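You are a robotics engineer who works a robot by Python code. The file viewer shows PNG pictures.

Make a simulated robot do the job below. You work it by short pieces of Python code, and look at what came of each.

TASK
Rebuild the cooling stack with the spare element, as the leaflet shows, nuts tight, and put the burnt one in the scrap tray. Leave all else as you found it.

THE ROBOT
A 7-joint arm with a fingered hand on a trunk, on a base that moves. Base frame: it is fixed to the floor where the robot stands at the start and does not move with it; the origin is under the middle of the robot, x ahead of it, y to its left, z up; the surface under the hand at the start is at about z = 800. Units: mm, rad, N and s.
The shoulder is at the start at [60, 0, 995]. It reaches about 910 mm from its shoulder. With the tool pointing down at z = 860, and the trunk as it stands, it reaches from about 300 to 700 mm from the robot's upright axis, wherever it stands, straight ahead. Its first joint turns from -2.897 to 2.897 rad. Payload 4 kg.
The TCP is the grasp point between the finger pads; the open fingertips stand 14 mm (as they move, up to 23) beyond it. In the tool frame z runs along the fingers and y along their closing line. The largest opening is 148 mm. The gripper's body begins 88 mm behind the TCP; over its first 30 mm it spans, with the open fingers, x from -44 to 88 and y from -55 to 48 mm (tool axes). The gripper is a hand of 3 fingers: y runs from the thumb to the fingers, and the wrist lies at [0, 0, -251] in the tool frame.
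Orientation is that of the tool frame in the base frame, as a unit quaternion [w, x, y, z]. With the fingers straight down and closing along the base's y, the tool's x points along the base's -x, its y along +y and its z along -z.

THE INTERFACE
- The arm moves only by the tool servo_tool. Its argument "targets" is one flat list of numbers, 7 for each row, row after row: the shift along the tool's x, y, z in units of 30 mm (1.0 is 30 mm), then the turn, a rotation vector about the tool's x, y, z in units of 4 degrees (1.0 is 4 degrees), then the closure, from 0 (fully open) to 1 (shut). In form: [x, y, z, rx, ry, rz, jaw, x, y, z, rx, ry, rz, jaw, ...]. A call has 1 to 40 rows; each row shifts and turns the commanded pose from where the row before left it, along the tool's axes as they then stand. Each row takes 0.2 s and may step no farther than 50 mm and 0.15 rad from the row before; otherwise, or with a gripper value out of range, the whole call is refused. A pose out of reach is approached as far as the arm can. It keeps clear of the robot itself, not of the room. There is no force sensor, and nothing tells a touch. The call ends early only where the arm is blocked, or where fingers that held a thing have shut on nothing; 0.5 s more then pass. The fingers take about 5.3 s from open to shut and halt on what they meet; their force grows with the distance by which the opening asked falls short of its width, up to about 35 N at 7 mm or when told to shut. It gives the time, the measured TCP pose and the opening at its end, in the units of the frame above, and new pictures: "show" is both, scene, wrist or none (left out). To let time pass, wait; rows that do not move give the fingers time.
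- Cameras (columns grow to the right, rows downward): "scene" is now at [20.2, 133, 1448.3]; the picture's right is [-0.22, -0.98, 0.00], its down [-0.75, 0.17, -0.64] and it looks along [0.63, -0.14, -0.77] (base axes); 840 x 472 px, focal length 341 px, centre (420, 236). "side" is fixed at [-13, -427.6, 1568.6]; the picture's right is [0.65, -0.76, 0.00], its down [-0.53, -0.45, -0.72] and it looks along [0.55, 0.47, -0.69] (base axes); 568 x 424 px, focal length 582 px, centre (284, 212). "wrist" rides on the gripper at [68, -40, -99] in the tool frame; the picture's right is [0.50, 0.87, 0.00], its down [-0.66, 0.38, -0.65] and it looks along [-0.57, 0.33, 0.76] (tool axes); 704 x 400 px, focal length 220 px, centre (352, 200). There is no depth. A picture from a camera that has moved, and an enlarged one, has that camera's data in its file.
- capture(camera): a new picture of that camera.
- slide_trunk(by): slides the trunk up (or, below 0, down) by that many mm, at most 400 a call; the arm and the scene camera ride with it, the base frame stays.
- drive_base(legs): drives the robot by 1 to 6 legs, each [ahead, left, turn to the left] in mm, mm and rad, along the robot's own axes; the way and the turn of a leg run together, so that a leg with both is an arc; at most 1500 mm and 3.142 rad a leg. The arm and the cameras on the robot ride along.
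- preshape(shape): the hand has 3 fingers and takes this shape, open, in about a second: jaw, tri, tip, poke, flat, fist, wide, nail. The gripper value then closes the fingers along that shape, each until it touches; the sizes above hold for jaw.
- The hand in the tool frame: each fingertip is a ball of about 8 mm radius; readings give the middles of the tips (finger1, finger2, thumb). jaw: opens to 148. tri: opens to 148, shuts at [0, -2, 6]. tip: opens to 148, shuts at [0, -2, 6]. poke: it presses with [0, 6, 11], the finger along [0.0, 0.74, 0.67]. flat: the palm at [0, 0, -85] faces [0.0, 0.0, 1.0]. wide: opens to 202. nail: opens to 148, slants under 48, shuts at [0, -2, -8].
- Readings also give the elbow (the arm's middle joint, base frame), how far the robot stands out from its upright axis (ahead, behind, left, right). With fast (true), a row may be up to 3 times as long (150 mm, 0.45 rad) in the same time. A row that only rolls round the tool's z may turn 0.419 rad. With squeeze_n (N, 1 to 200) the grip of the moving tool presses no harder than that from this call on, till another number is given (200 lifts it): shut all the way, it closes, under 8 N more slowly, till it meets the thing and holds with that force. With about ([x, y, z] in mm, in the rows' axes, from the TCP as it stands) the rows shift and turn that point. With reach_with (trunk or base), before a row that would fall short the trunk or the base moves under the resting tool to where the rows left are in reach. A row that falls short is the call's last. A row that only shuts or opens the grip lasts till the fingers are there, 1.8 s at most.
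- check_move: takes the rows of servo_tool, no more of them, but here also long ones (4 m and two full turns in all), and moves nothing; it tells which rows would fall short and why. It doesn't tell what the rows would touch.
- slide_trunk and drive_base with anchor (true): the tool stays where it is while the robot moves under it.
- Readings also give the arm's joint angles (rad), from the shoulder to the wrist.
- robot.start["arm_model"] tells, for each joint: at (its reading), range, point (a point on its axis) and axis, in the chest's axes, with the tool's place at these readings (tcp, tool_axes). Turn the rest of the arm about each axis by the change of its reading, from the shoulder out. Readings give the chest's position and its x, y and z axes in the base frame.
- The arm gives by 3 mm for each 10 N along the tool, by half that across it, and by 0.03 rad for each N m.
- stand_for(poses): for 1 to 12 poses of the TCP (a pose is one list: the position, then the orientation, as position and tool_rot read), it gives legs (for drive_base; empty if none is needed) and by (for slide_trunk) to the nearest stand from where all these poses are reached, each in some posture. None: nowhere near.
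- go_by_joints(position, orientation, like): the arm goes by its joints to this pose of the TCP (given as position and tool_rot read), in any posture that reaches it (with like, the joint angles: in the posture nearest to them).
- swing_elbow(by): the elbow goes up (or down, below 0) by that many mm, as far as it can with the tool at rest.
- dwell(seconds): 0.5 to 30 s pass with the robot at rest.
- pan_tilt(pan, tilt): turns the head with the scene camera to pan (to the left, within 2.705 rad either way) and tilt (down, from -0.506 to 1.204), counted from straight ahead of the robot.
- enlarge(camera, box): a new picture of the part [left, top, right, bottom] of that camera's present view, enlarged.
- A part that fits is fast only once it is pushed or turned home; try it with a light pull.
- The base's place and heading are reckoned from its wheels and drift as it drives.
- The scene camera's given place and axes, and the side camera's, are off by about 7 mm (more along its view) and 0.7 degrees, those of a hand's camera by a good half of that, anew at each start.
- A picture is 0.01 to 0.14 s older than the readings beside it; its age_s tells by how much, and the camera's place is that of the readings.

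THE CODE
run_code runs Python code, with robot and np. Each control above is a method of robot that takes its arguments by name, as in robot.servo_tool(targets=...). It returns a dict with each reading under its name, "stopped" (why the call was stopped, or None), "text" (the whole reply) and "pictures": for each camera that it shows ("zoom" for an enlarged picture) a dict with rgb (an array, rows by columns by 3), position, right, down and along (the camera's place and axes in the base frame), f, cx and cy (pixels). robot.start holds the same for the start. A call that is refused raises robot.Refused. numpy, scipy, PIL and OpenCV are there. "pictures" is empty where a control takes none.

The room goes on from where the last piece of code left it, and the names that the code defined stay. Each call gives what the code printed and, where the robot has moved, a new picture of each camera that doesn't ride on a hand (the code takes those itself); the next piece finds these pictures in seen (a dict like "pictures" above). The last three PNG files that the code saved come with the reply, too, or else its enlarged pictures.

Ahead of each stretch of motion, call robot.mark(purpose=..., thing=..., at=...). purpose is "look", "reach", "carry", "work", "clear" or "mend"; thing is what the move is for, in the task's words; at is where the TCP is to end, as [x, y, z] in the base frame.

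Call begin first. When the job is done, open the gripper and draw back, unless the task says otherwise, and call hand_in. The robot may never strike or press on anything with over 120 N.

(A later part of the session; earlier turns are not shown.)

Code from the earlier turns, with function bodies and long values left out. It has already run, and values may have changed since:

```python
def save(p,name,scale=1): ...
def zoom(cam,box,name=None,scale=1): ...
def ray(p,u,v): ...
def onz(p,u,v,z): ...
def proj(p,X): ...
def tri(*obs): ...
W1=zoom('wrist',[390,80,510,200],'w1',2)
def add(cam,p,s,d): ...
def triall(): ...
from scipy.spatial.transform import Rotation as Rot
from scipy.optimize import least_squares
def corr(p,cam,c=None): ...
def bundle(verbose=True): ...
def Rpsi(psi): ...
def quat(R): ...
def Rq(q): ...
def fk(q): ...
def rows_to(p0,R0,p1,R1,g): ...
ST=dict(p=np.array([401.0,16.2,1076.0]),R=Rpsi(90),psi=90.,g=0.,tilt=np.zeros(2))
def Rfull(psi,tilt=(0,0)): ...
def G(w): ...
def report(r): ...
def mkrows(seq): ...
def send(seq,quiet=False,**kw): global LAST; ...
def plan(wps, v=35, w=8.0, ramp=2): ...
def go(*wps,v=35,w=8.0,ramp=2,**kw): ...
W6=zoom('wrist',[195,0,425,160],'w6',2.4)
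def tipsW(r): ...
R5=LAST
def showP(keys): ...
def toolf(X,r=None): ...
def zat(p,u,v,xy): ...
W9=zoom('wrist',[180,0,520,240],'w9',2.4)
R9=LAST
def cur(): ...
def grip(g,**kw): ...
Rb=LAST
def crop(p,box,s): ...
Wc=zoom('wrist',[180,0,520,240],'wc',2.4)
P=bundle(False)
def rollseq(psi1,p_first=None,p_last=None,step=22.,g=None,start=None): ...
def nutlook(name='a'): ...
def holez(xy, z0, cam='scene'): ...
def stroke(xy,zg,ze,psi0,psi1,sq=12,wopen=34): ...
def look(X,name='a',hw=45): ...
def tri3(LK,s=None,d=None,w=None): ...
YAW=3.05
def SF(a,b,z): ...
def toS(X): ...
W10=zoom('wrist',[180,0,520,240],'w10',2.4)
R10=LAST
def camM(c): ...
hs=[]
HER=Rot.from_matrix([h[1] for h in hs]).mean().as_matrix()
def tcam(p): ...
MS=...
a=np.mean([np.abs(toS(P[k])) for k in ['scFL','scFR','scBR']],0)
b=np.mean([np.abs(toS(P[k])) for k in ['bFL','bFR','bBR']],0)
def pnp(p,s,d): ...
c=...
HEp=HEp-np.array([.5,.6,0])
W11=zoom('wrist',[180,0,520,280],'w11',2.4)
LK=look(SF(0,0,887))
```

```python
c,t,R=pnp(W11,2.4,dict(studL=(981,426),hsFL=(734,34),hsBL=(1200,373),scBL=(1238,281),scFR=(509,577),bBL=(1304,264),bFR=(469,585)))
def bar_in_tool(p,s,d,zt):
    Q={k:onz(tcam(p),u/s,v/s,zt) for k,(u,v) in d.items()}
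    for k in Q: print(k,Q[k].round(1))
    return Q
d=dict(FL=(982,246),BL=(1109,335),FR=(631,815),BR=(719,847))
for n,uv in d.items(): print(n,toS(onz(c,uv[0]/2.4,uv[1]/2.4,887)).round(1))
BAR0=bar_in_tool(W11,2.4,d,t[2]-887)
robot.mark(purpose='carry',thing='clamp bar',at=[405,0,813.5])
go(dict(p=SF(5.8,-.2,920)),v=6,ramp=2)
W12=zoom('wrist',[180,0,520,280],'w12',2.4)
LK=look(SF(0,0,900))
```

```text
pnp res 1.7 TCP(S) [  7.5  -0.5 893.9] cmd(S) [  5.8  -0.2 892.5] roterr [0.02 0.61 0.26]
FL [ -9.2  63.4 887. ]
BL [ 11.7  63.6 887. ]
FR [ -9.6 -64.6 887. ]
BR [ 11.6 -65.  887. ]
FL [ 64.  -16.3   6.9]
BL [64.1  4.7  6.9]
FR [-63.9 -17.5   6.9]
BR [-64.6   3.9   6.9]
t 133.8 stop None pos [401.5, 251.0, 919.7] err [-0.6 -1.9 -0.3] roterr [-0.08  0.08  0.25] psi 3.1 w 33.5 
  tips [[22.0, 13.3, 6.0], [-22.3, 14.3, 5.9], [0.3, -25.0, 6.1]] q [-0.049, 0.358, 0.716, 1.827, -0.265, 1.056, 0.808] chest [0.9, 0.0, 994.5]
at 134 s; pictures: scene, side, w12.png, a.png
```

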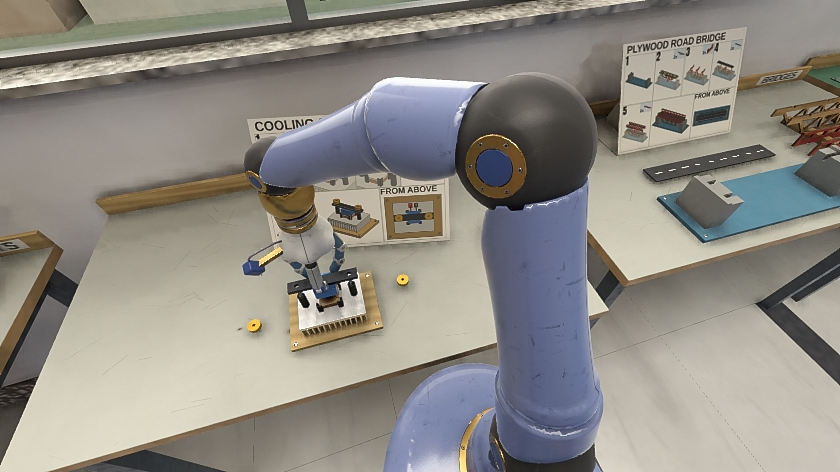

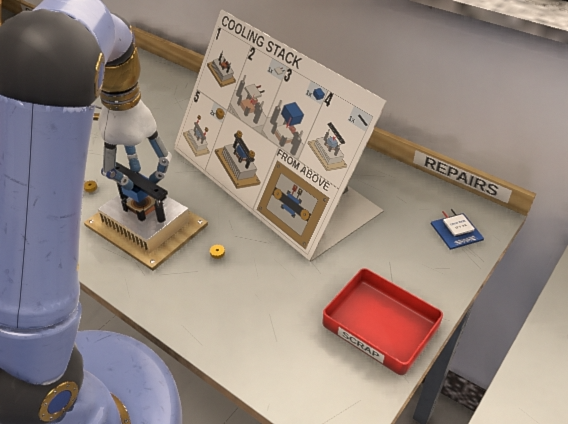

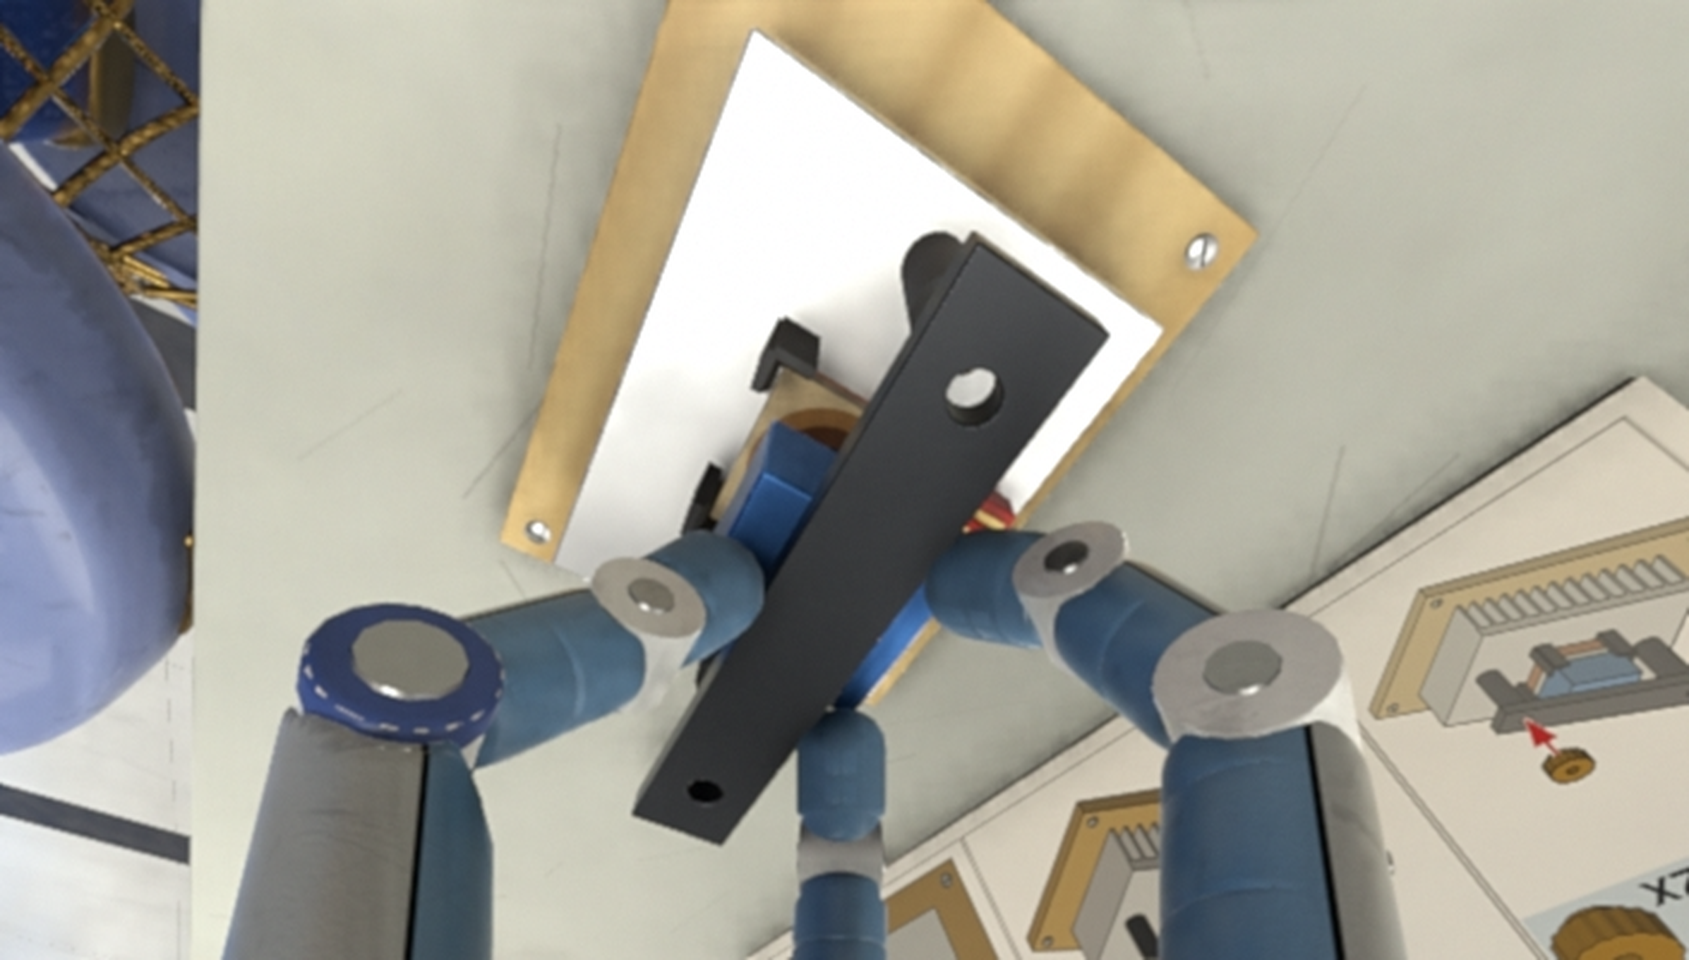

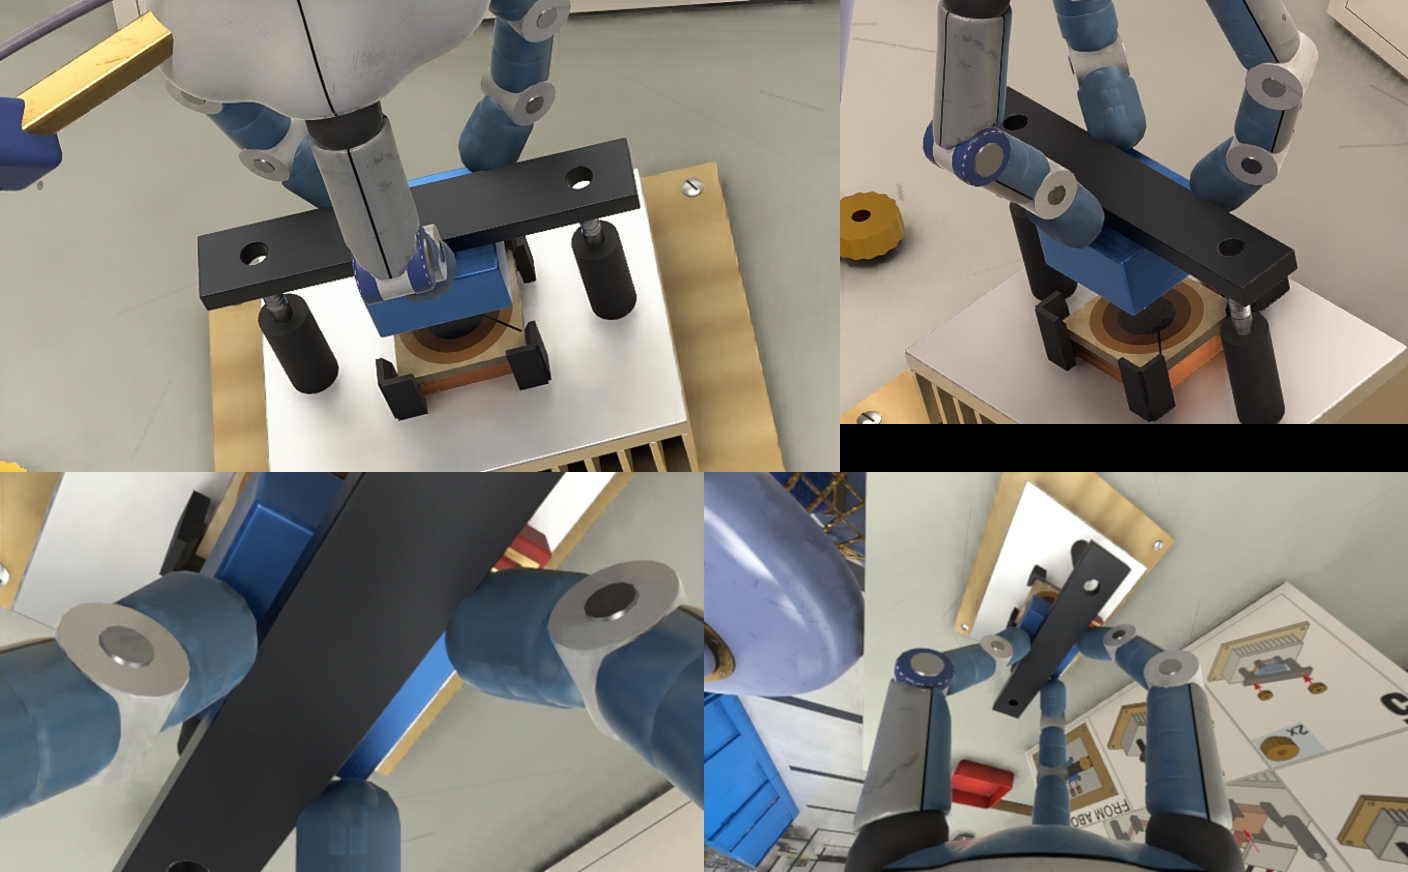

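```python
Da=zoom('side',[105,160,175,215],'a',2.4);Sa=zoom('scene',[300,262,360,310],'b',1.7);Wa=zoom('wrist',[310,110,400,200],'c',2)
print(robot.capture(camera='wrist')['text'])
```

```text
taken
at 134 s; pictures: a.png, b.png, c.png
```

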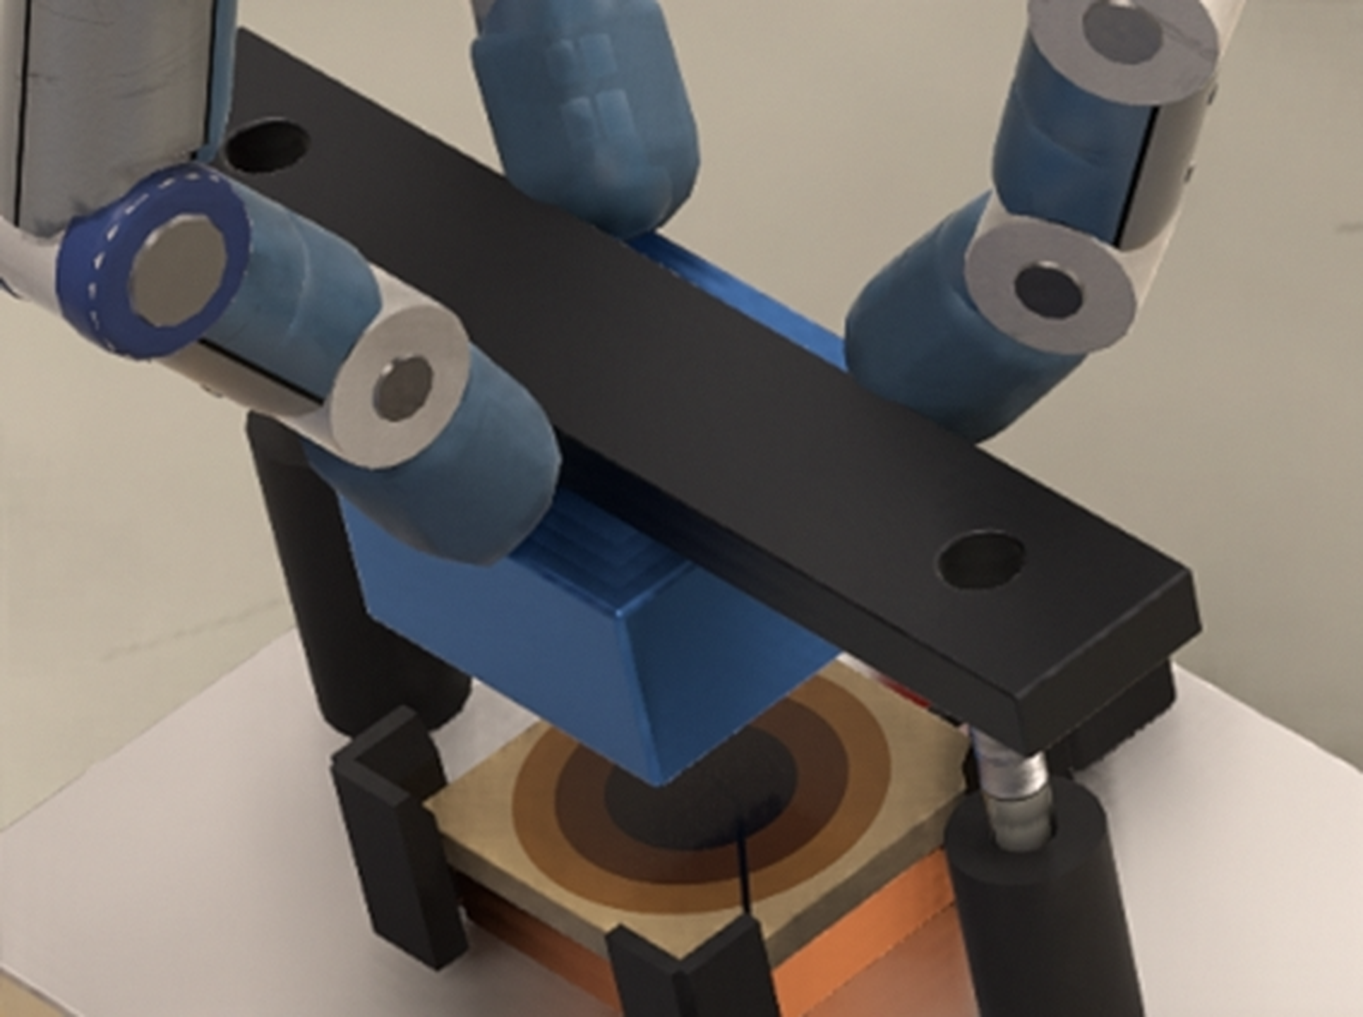

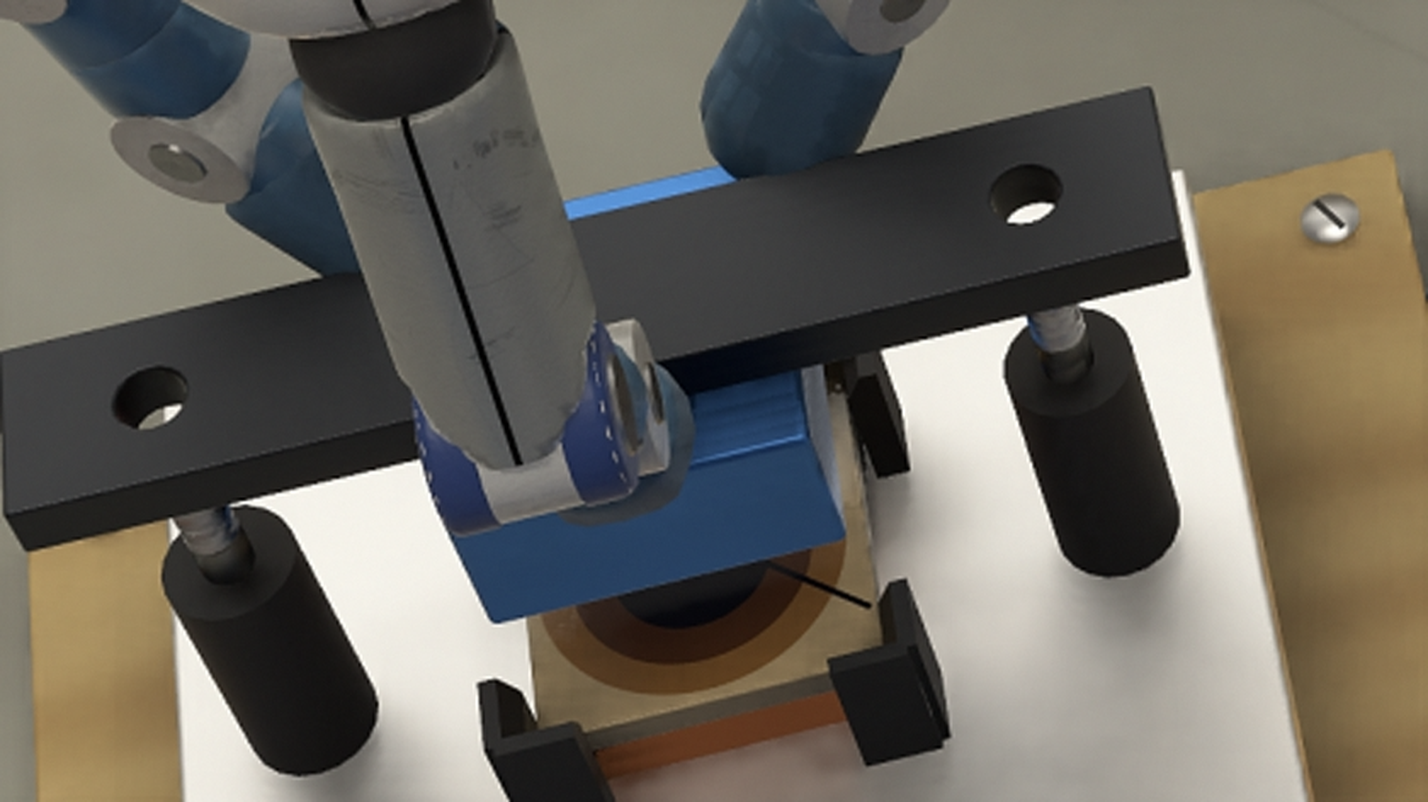

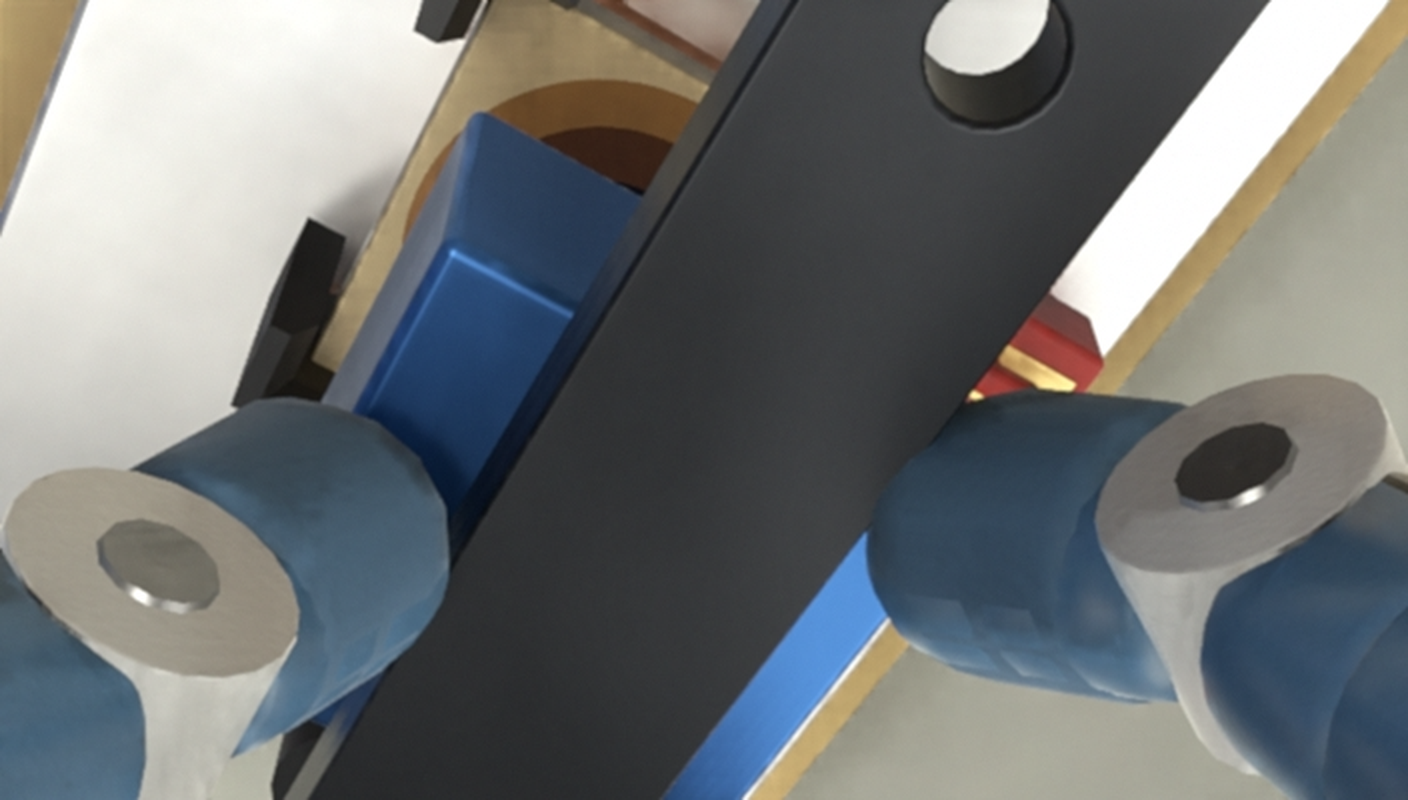

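```python
a_=corr(Da,'side');b_=corr(Sa,'scene')
T1=tri((a_,619/2.4,612/2.4),(b_,803/1.7,440/1.7));T2=tri((a_,658/2.4,786/2.4),(b_,845/1.7,541/1.7));T3=tri((a_,1014/2.4,699/2.4),(b_,1180/1.7,237/1.7))
print([ (toS(t[0]).round(1),round(t[1][0],2)) for t in (T1,T2,T3)])
zset=920-(T2[0][2]-799.3);print(zset)
robot.mark(purpose='carry',thing='clamp bar and block',at=[425,10,zset])
go(dict(p=SF(3,-8,942),v=10),dict(p=[400,150,945]),dict(p=[422,30,880]),dict(p=[425,10,zset+12],v=14),dict(p=[425,10,zset],v=5),v=22,ramp=3)
W13=zoom('wrist',[180,0,520,280],'w13',2)
LK=look([420,10,820])
```

```text
[(array([-19.1, -20.2, 904.9]), 0.23), (array([-19.5, -20.6, 883.7]), 0.17), (array([-10.6, -65. , 913.5]), 0.2)]
835.6136615445663
t 138.4 stop None pos [427.5, 8.9, 836.9] err [ 2.5 -1.1  1.3] roterr [-0.17  0.16  0.25] psi 3.1 w 33.5 
  tips [[22.0, 13.3, 6.0], [-22.3, 14.3, 5.9], [0.3, -25.0, 6.1]] q [0.459, 0.321, 0.55, 2.15, -0.251, 0.733, 0.197] chest [0.9, -0.2, 994.8]
at 138 s; pictures: scene, side, w13.png, a.png
```

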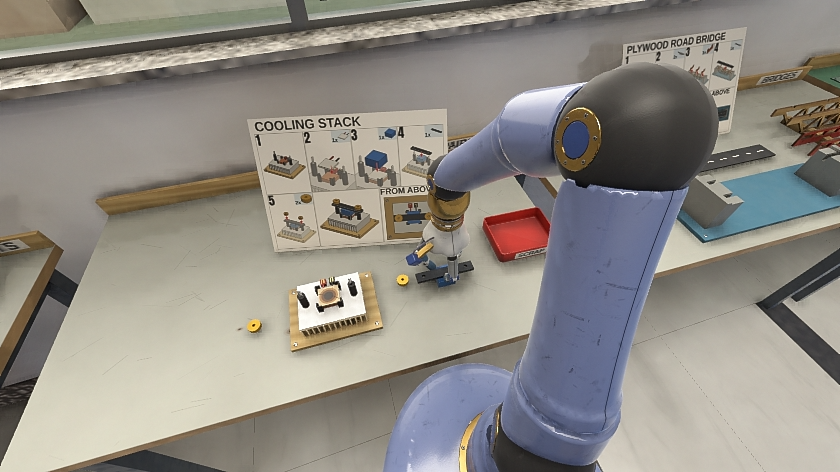

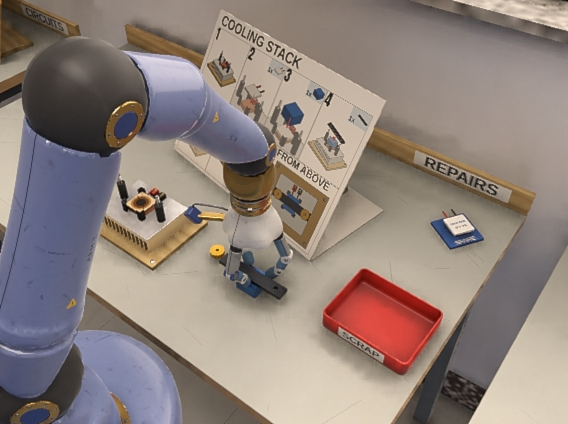

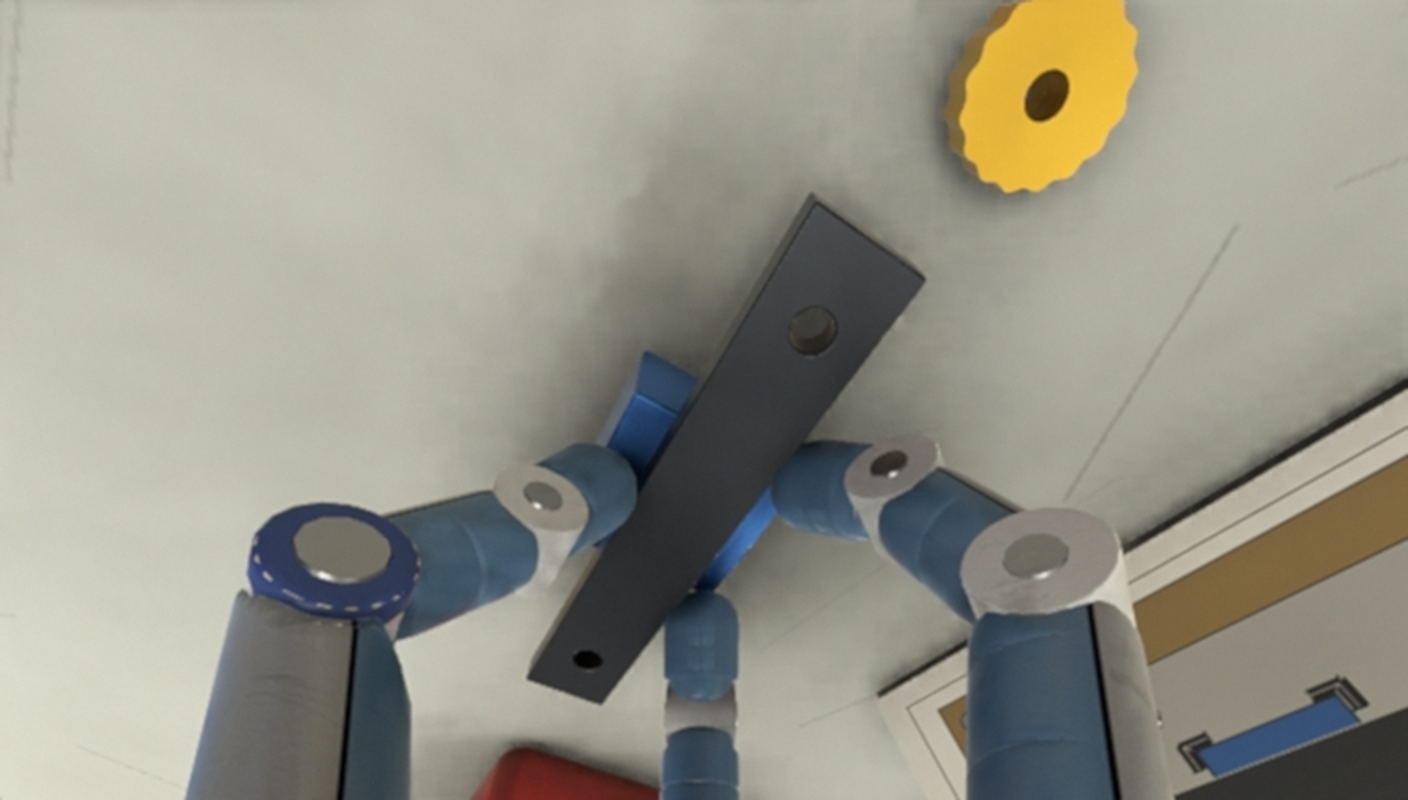

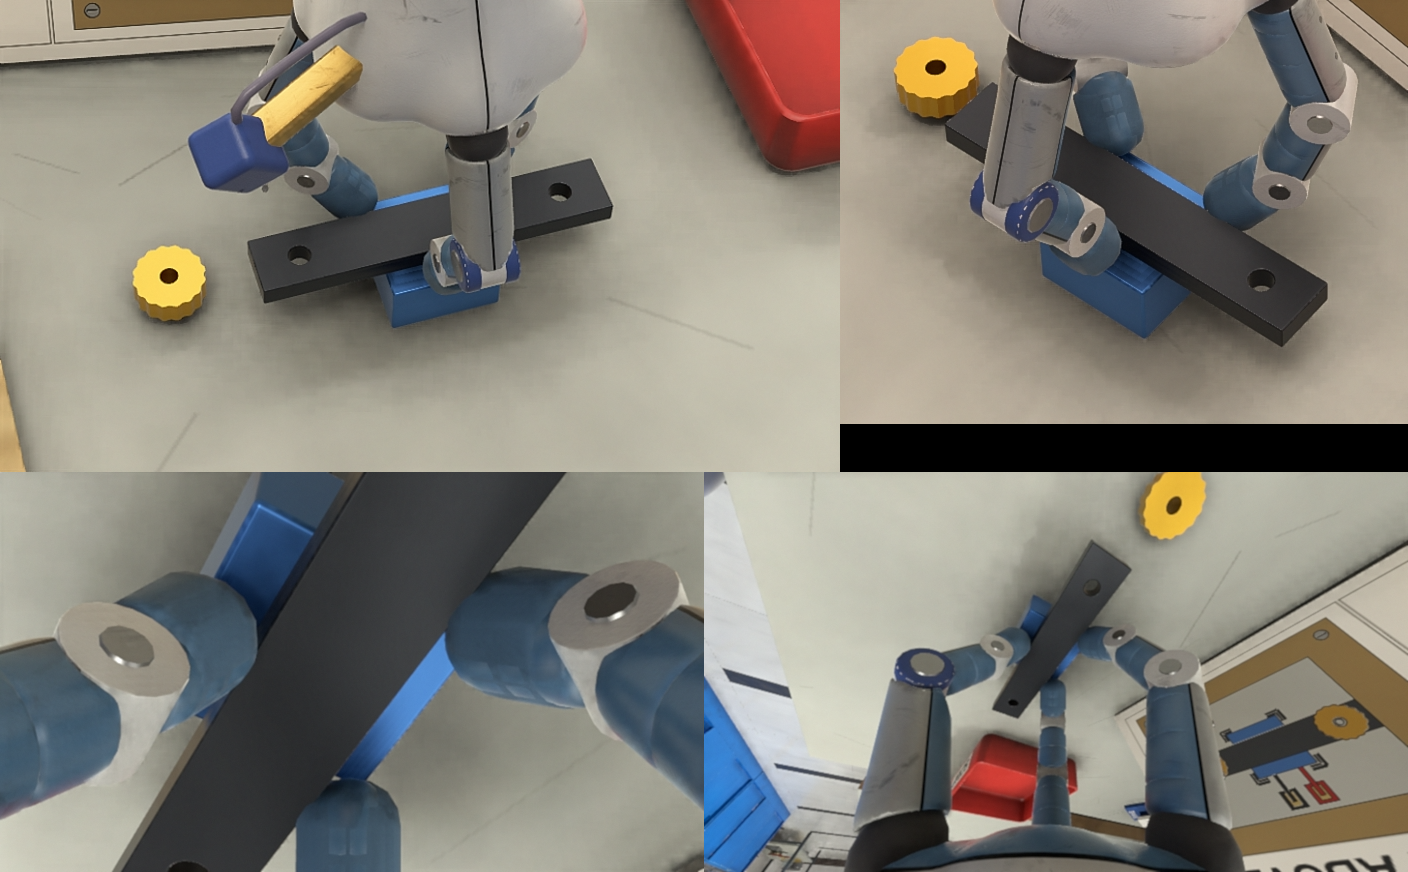

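```python
print(tri3(LK,(498,302),(1145,337)),tri3(LK,(612,205),(1282,330)),tri3(LK,(169,275.5),(935.5,67.5)))
Se=zoom('scene',[292,268,368,318],'a',2);De=zoom('side',[108,172,174,226],'b',2.5)
```

```text
(array([400.88 , -13.555, 799.569]), [0.2924518103455485, 0.2924518103455112]) (array([412.757, -57.064, 828.557]), [0.12586434127786783, 0.12586434127771984]) (array([429.229, 100.068, 812.968]), [0.16023394146579095, 0.16023394146595274])
at 138 s; pictures: a.png, b.png
```

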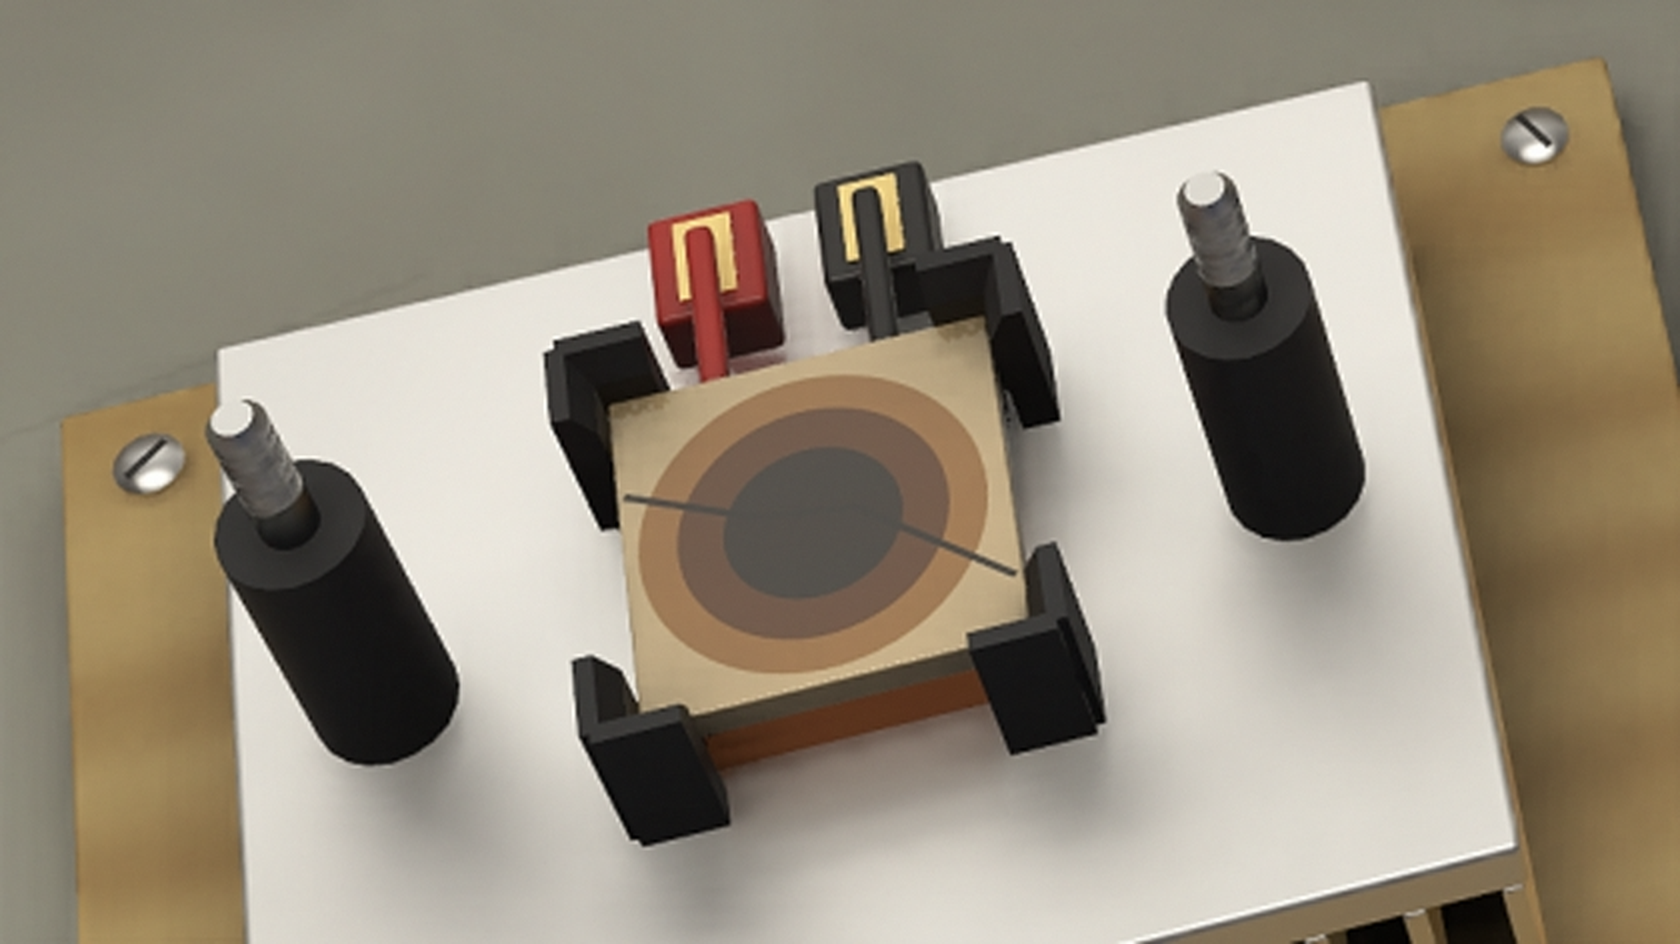

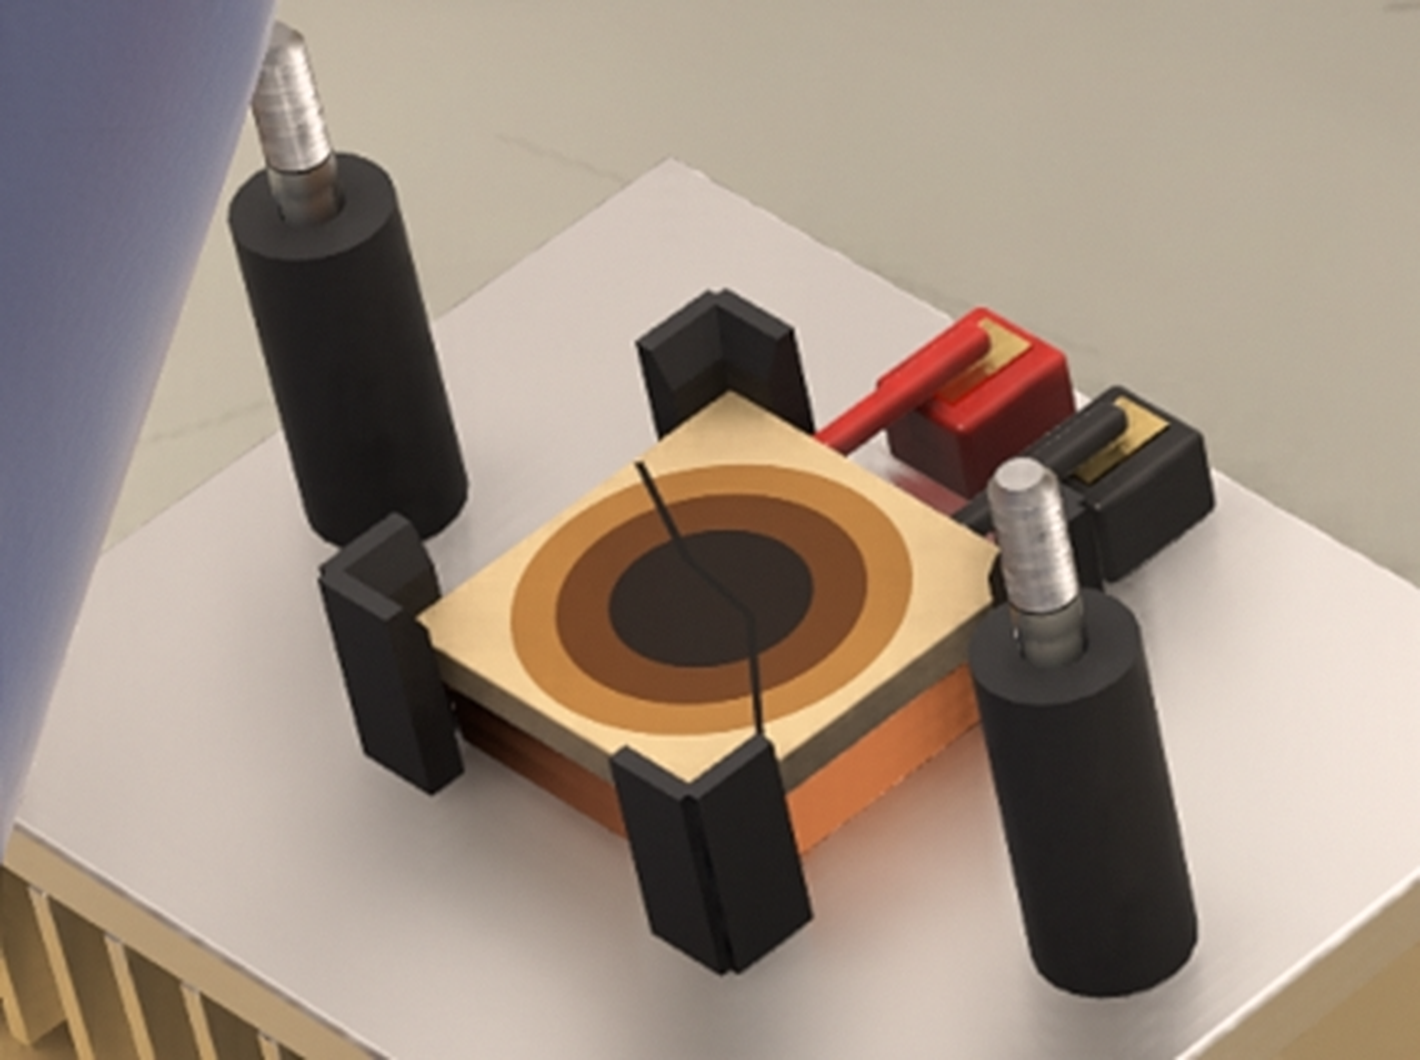

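```python
a_=corr(Se,'scene');b_=corr(De,'side')
def t2(n,s,d):
    X,e=tri((a_,s[0]/2,s[1]/2),(b_,d[0]/2.5,d[1]/2.5));print(n,toS(X).round(1),round(e[0],2));return X
t2('hsBL',(219,351),(671,157));t2('studR',(1204,189),(1018,475));X=t2('elBL',(609,406),(730,390));t2('crackL',(626,497),(639,463))
t2('pillarR',(1239,297),(1056,645));t2('pillarL',(290,524),(311,206));t2('gFR front end top out',(970,646),(611,757));t2('gFR side end top out',(1055,543),(773,741));t2('gFL front end top out',(687,719),(389,620));t2('gFL side end top out',(572,661),(394,511));t2('gBL side end',(551,424),(637,343));t2('gBL back end',(640,322),(794,326))
t2('gFR front end bot',(1012,753),(652,931));t2('gFL front end bot',(730,824),(433,794));t2('gFR corner bot',(1100,728),(730,975));t2('leadR',(697,233),(982,338))
for uv in [(609,406),(986,317),(640,712),(1027,615),(700,713),(968,651)]: print('el',toS(onz(a_,uv[0]/2,uv[1]/2,X[2])).round(1))
print('elFL',toS(onz(b_,418/2.5,616/2.5,X[2])).round(1))
e=onz(b_,880/2.5,686/2.5,X[2]);print('edge',toS(e),toS(zat(b_,885/2.5,722/2.5,e)),toS(onz(b_,900/2.5,781/2.5,842.3)))
print('pillar dia',np.linalg.norm(onz(b_,969/2.5,655/2.5,878)-onz(b_,1141/2.5,635/2.5,878)))
robot.mark(purpose='reach',thing='clamp bar',at=[425,10,zset+2.5])
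grip(G(40),quiet=True)
go(dict(p=[425,10,zset+2.5]),ramp=0,quiet=True)
grip(G(24))
LK=look([420,10,820])
```

```text
hsBL [ 49.4  63.6 842.5] 0.06
studR [ -0.2 -48.1 899.9] 0.08
elBL [ 19.9  20.  857.6] 0.01
crackL [  8.   19.1 857.7] 0.06
pillarR [  0.  -48.2 879.4] 0.01
pillarL [ -0.3  48.2 879.4] 0.08
gFR front end top out [-24.6 -14.8 865.2] 0.15
gFR side end top out [-14.6 -24.6 865. ] 0.05
gFL front end top out [-25.1  13.8 865.6] 0.05
gFL side end top out [-14.9  24.6 865.3] 0.07
gBL side end [ 14.4  24.7 864.8] 0.01
gBL back end [ 24.5  14.6 865.1] 0.13
gFR front end bot [-24.9 -14.8 843.5] 0.03
gFL front end bot [-24.7  14.6 843.1] 0.05
gFR corner bot [-24.1 -24.  842.9] 0.02
leadR [ 41.3   9.4 854.7] 0.15
el [ 19.9  20.  857.6]
el [ 19.9 -20.1 857.6]
el [-18.   19.8 857.6]
el [-17.7 -19.9 857.6]
el [-19.8  13.9 857.6]
el [-20.2 -13.5 857.6]
elFL [-18.2  19.8 857.6]
edge [  0.801 -20.245 857.553] [  0.593 -20.099 853.118] [  2.784 -17.276 842.3  ]
pillar dia 14.940230194796932
t 141.0 stop None pos [427.5, 8.7, 839.3] err [ 2.5 -1.3  1.2] roterr [-0.08  0.08  0.25] psi 3.1 w 26.7 
  tips [[8.8, 7.6, 1.4], [-7.7, 8.9, 1.7], [-0.6, -17.8, 2.9]] q [0.463, 0.314, 0.553, 2.145, -0.243, 0.745, 0.19] chest [0.7, -0.1, 994.9]
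at 141 s; pictures: scene, side, a.png
```

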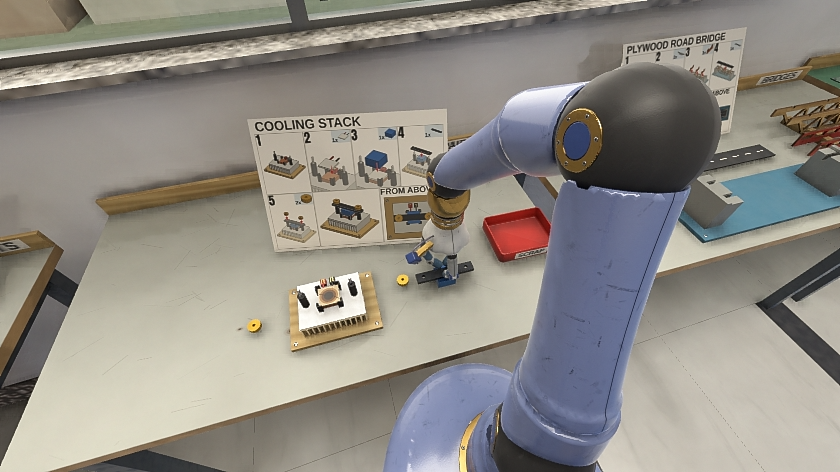

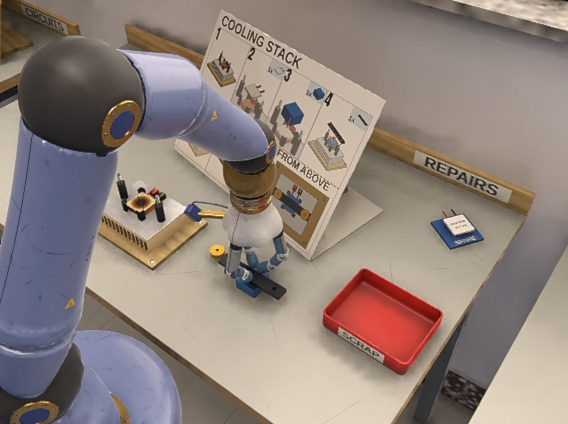

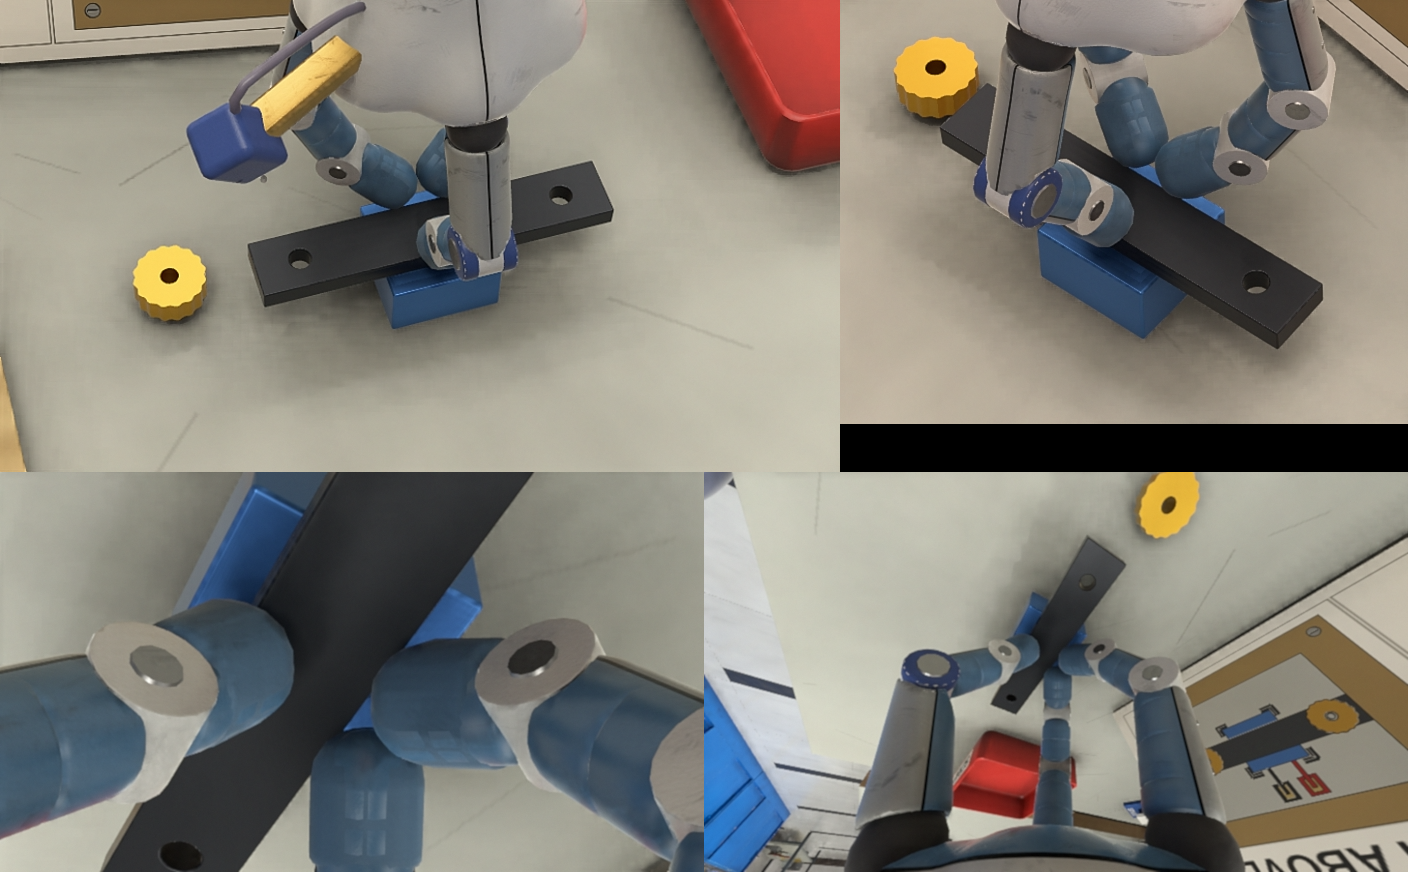

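```python
robot.mark(purpose='carry',thing='clamp bar',at=[355,10,817])
go(dict(p=[425,10,zset+7]),v=4,ramp=1)
LK=look([420,10,820])
```

```text
t 142.1 stop None pos [426.9, 9.4, 841.0] err [ 1.9 -0.6 -1.6] roterr [-0.08  0.08  0.25] psi 3.1 w 25.3 
  tips [[7.2, 6.9, 1.3], [-8.0, 6.8, 1.3], [0.5, -19.4, 5.0]] q [0.464, 0.309, 0.555, 2.143, -0.237, 0.75, 0.187] chest [0.9, 0.0, 994.7]
at 142 s; pictures: scene, side, a.png
```

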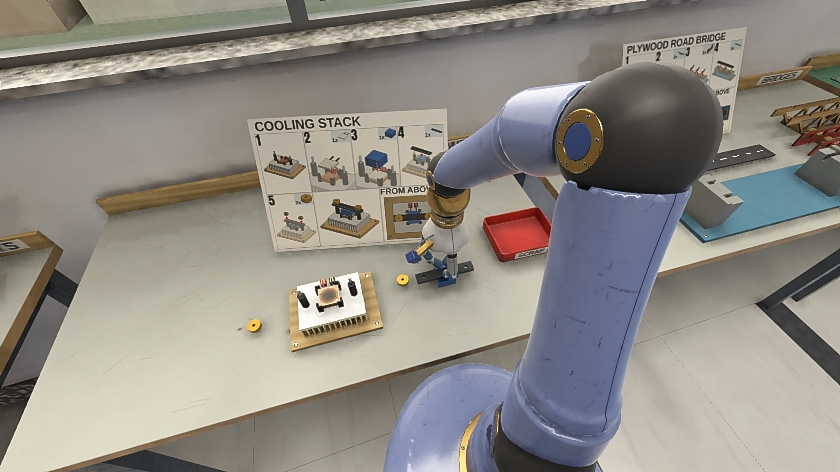

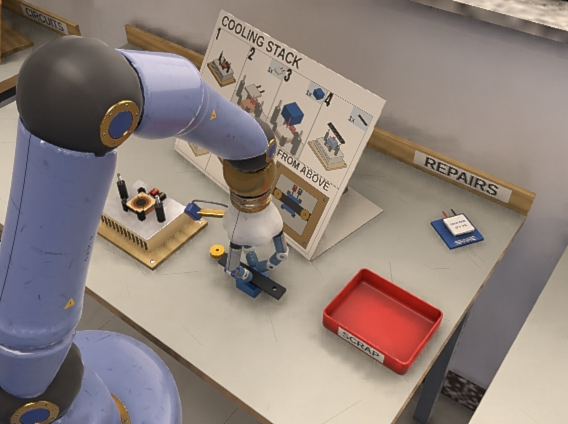

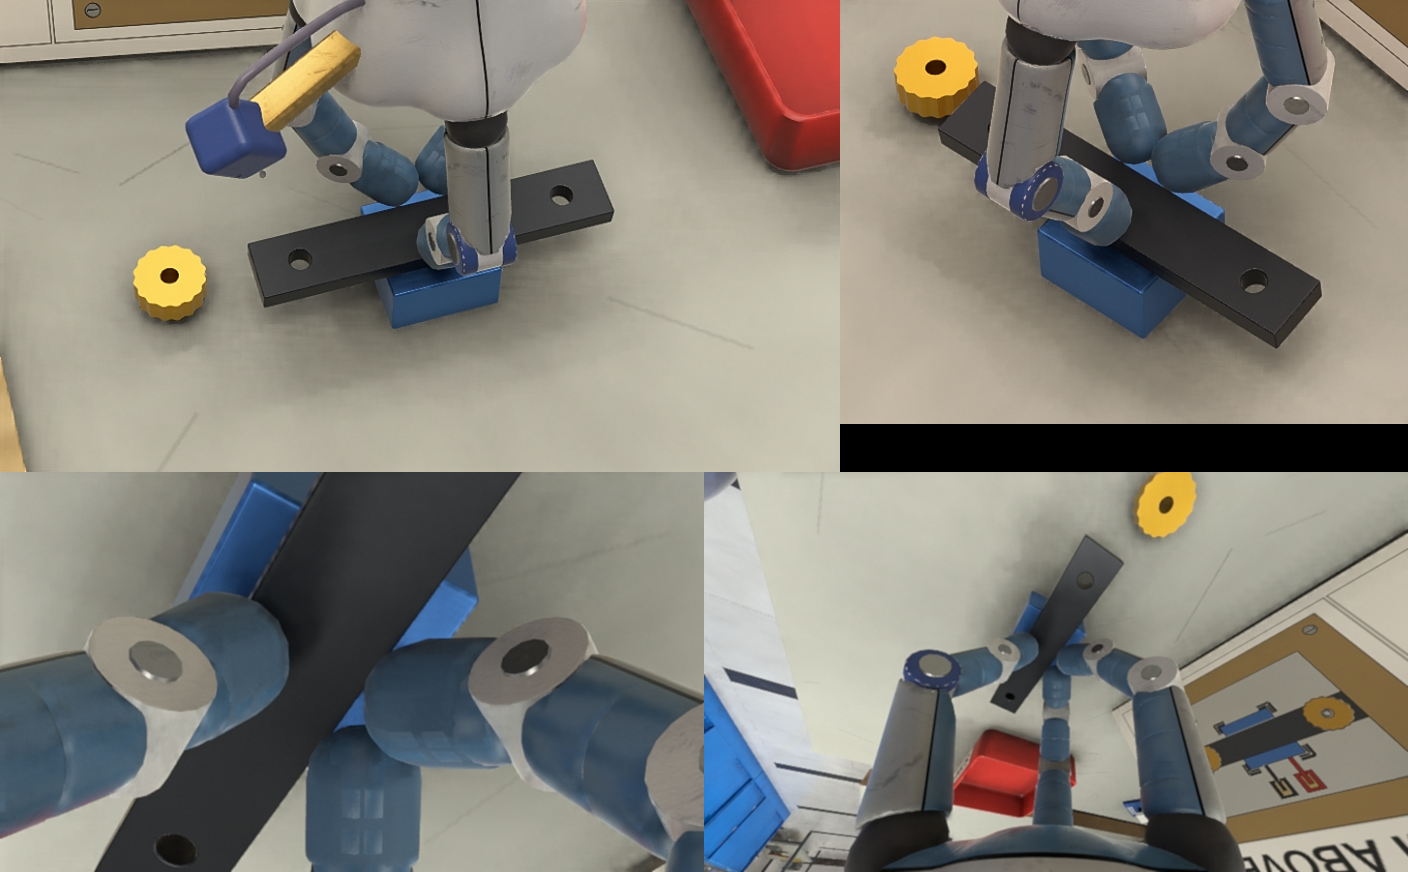

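```python
for n,s,d in [('FR',(613,208),(1276,335)),('BR',(593,160),(1320,280)),('FL',(263,297),(938,124)),('BL',(248,244),(985,82)),('holeR',(561.5,195),(1254,281))]: print(n,tri3(LK,s,d))
Da=zoom('side',[220,250,290,305],'a',2.4);Sa=zoom('scene',[410,250,480,295],'b',1.7);Wa=zoom('wrist',[310,130,400,215],'c',2)
```

```text
FR (array([410.87 , -56.758, 828.562]), [0.6161631849771229, 0.616163184977306])
BR (array([431.222, -55.436, 831.76 ]), [0.1655299241498726, 0.1655299241496735])
FL (array([403.259,  71.601, 829.42 ]), [0.34910900441638, 0.3491090044164233])
BL (array([424.491,  72.203, 830.391]), [0.10509466446406283, 0.10509466446425539])
holeR (array([419.873, -40.324, 830.211]), [0.08956334253924655, 0.08956334253914133])
at 142 s; pictures: a.png, b.png, c.png
```

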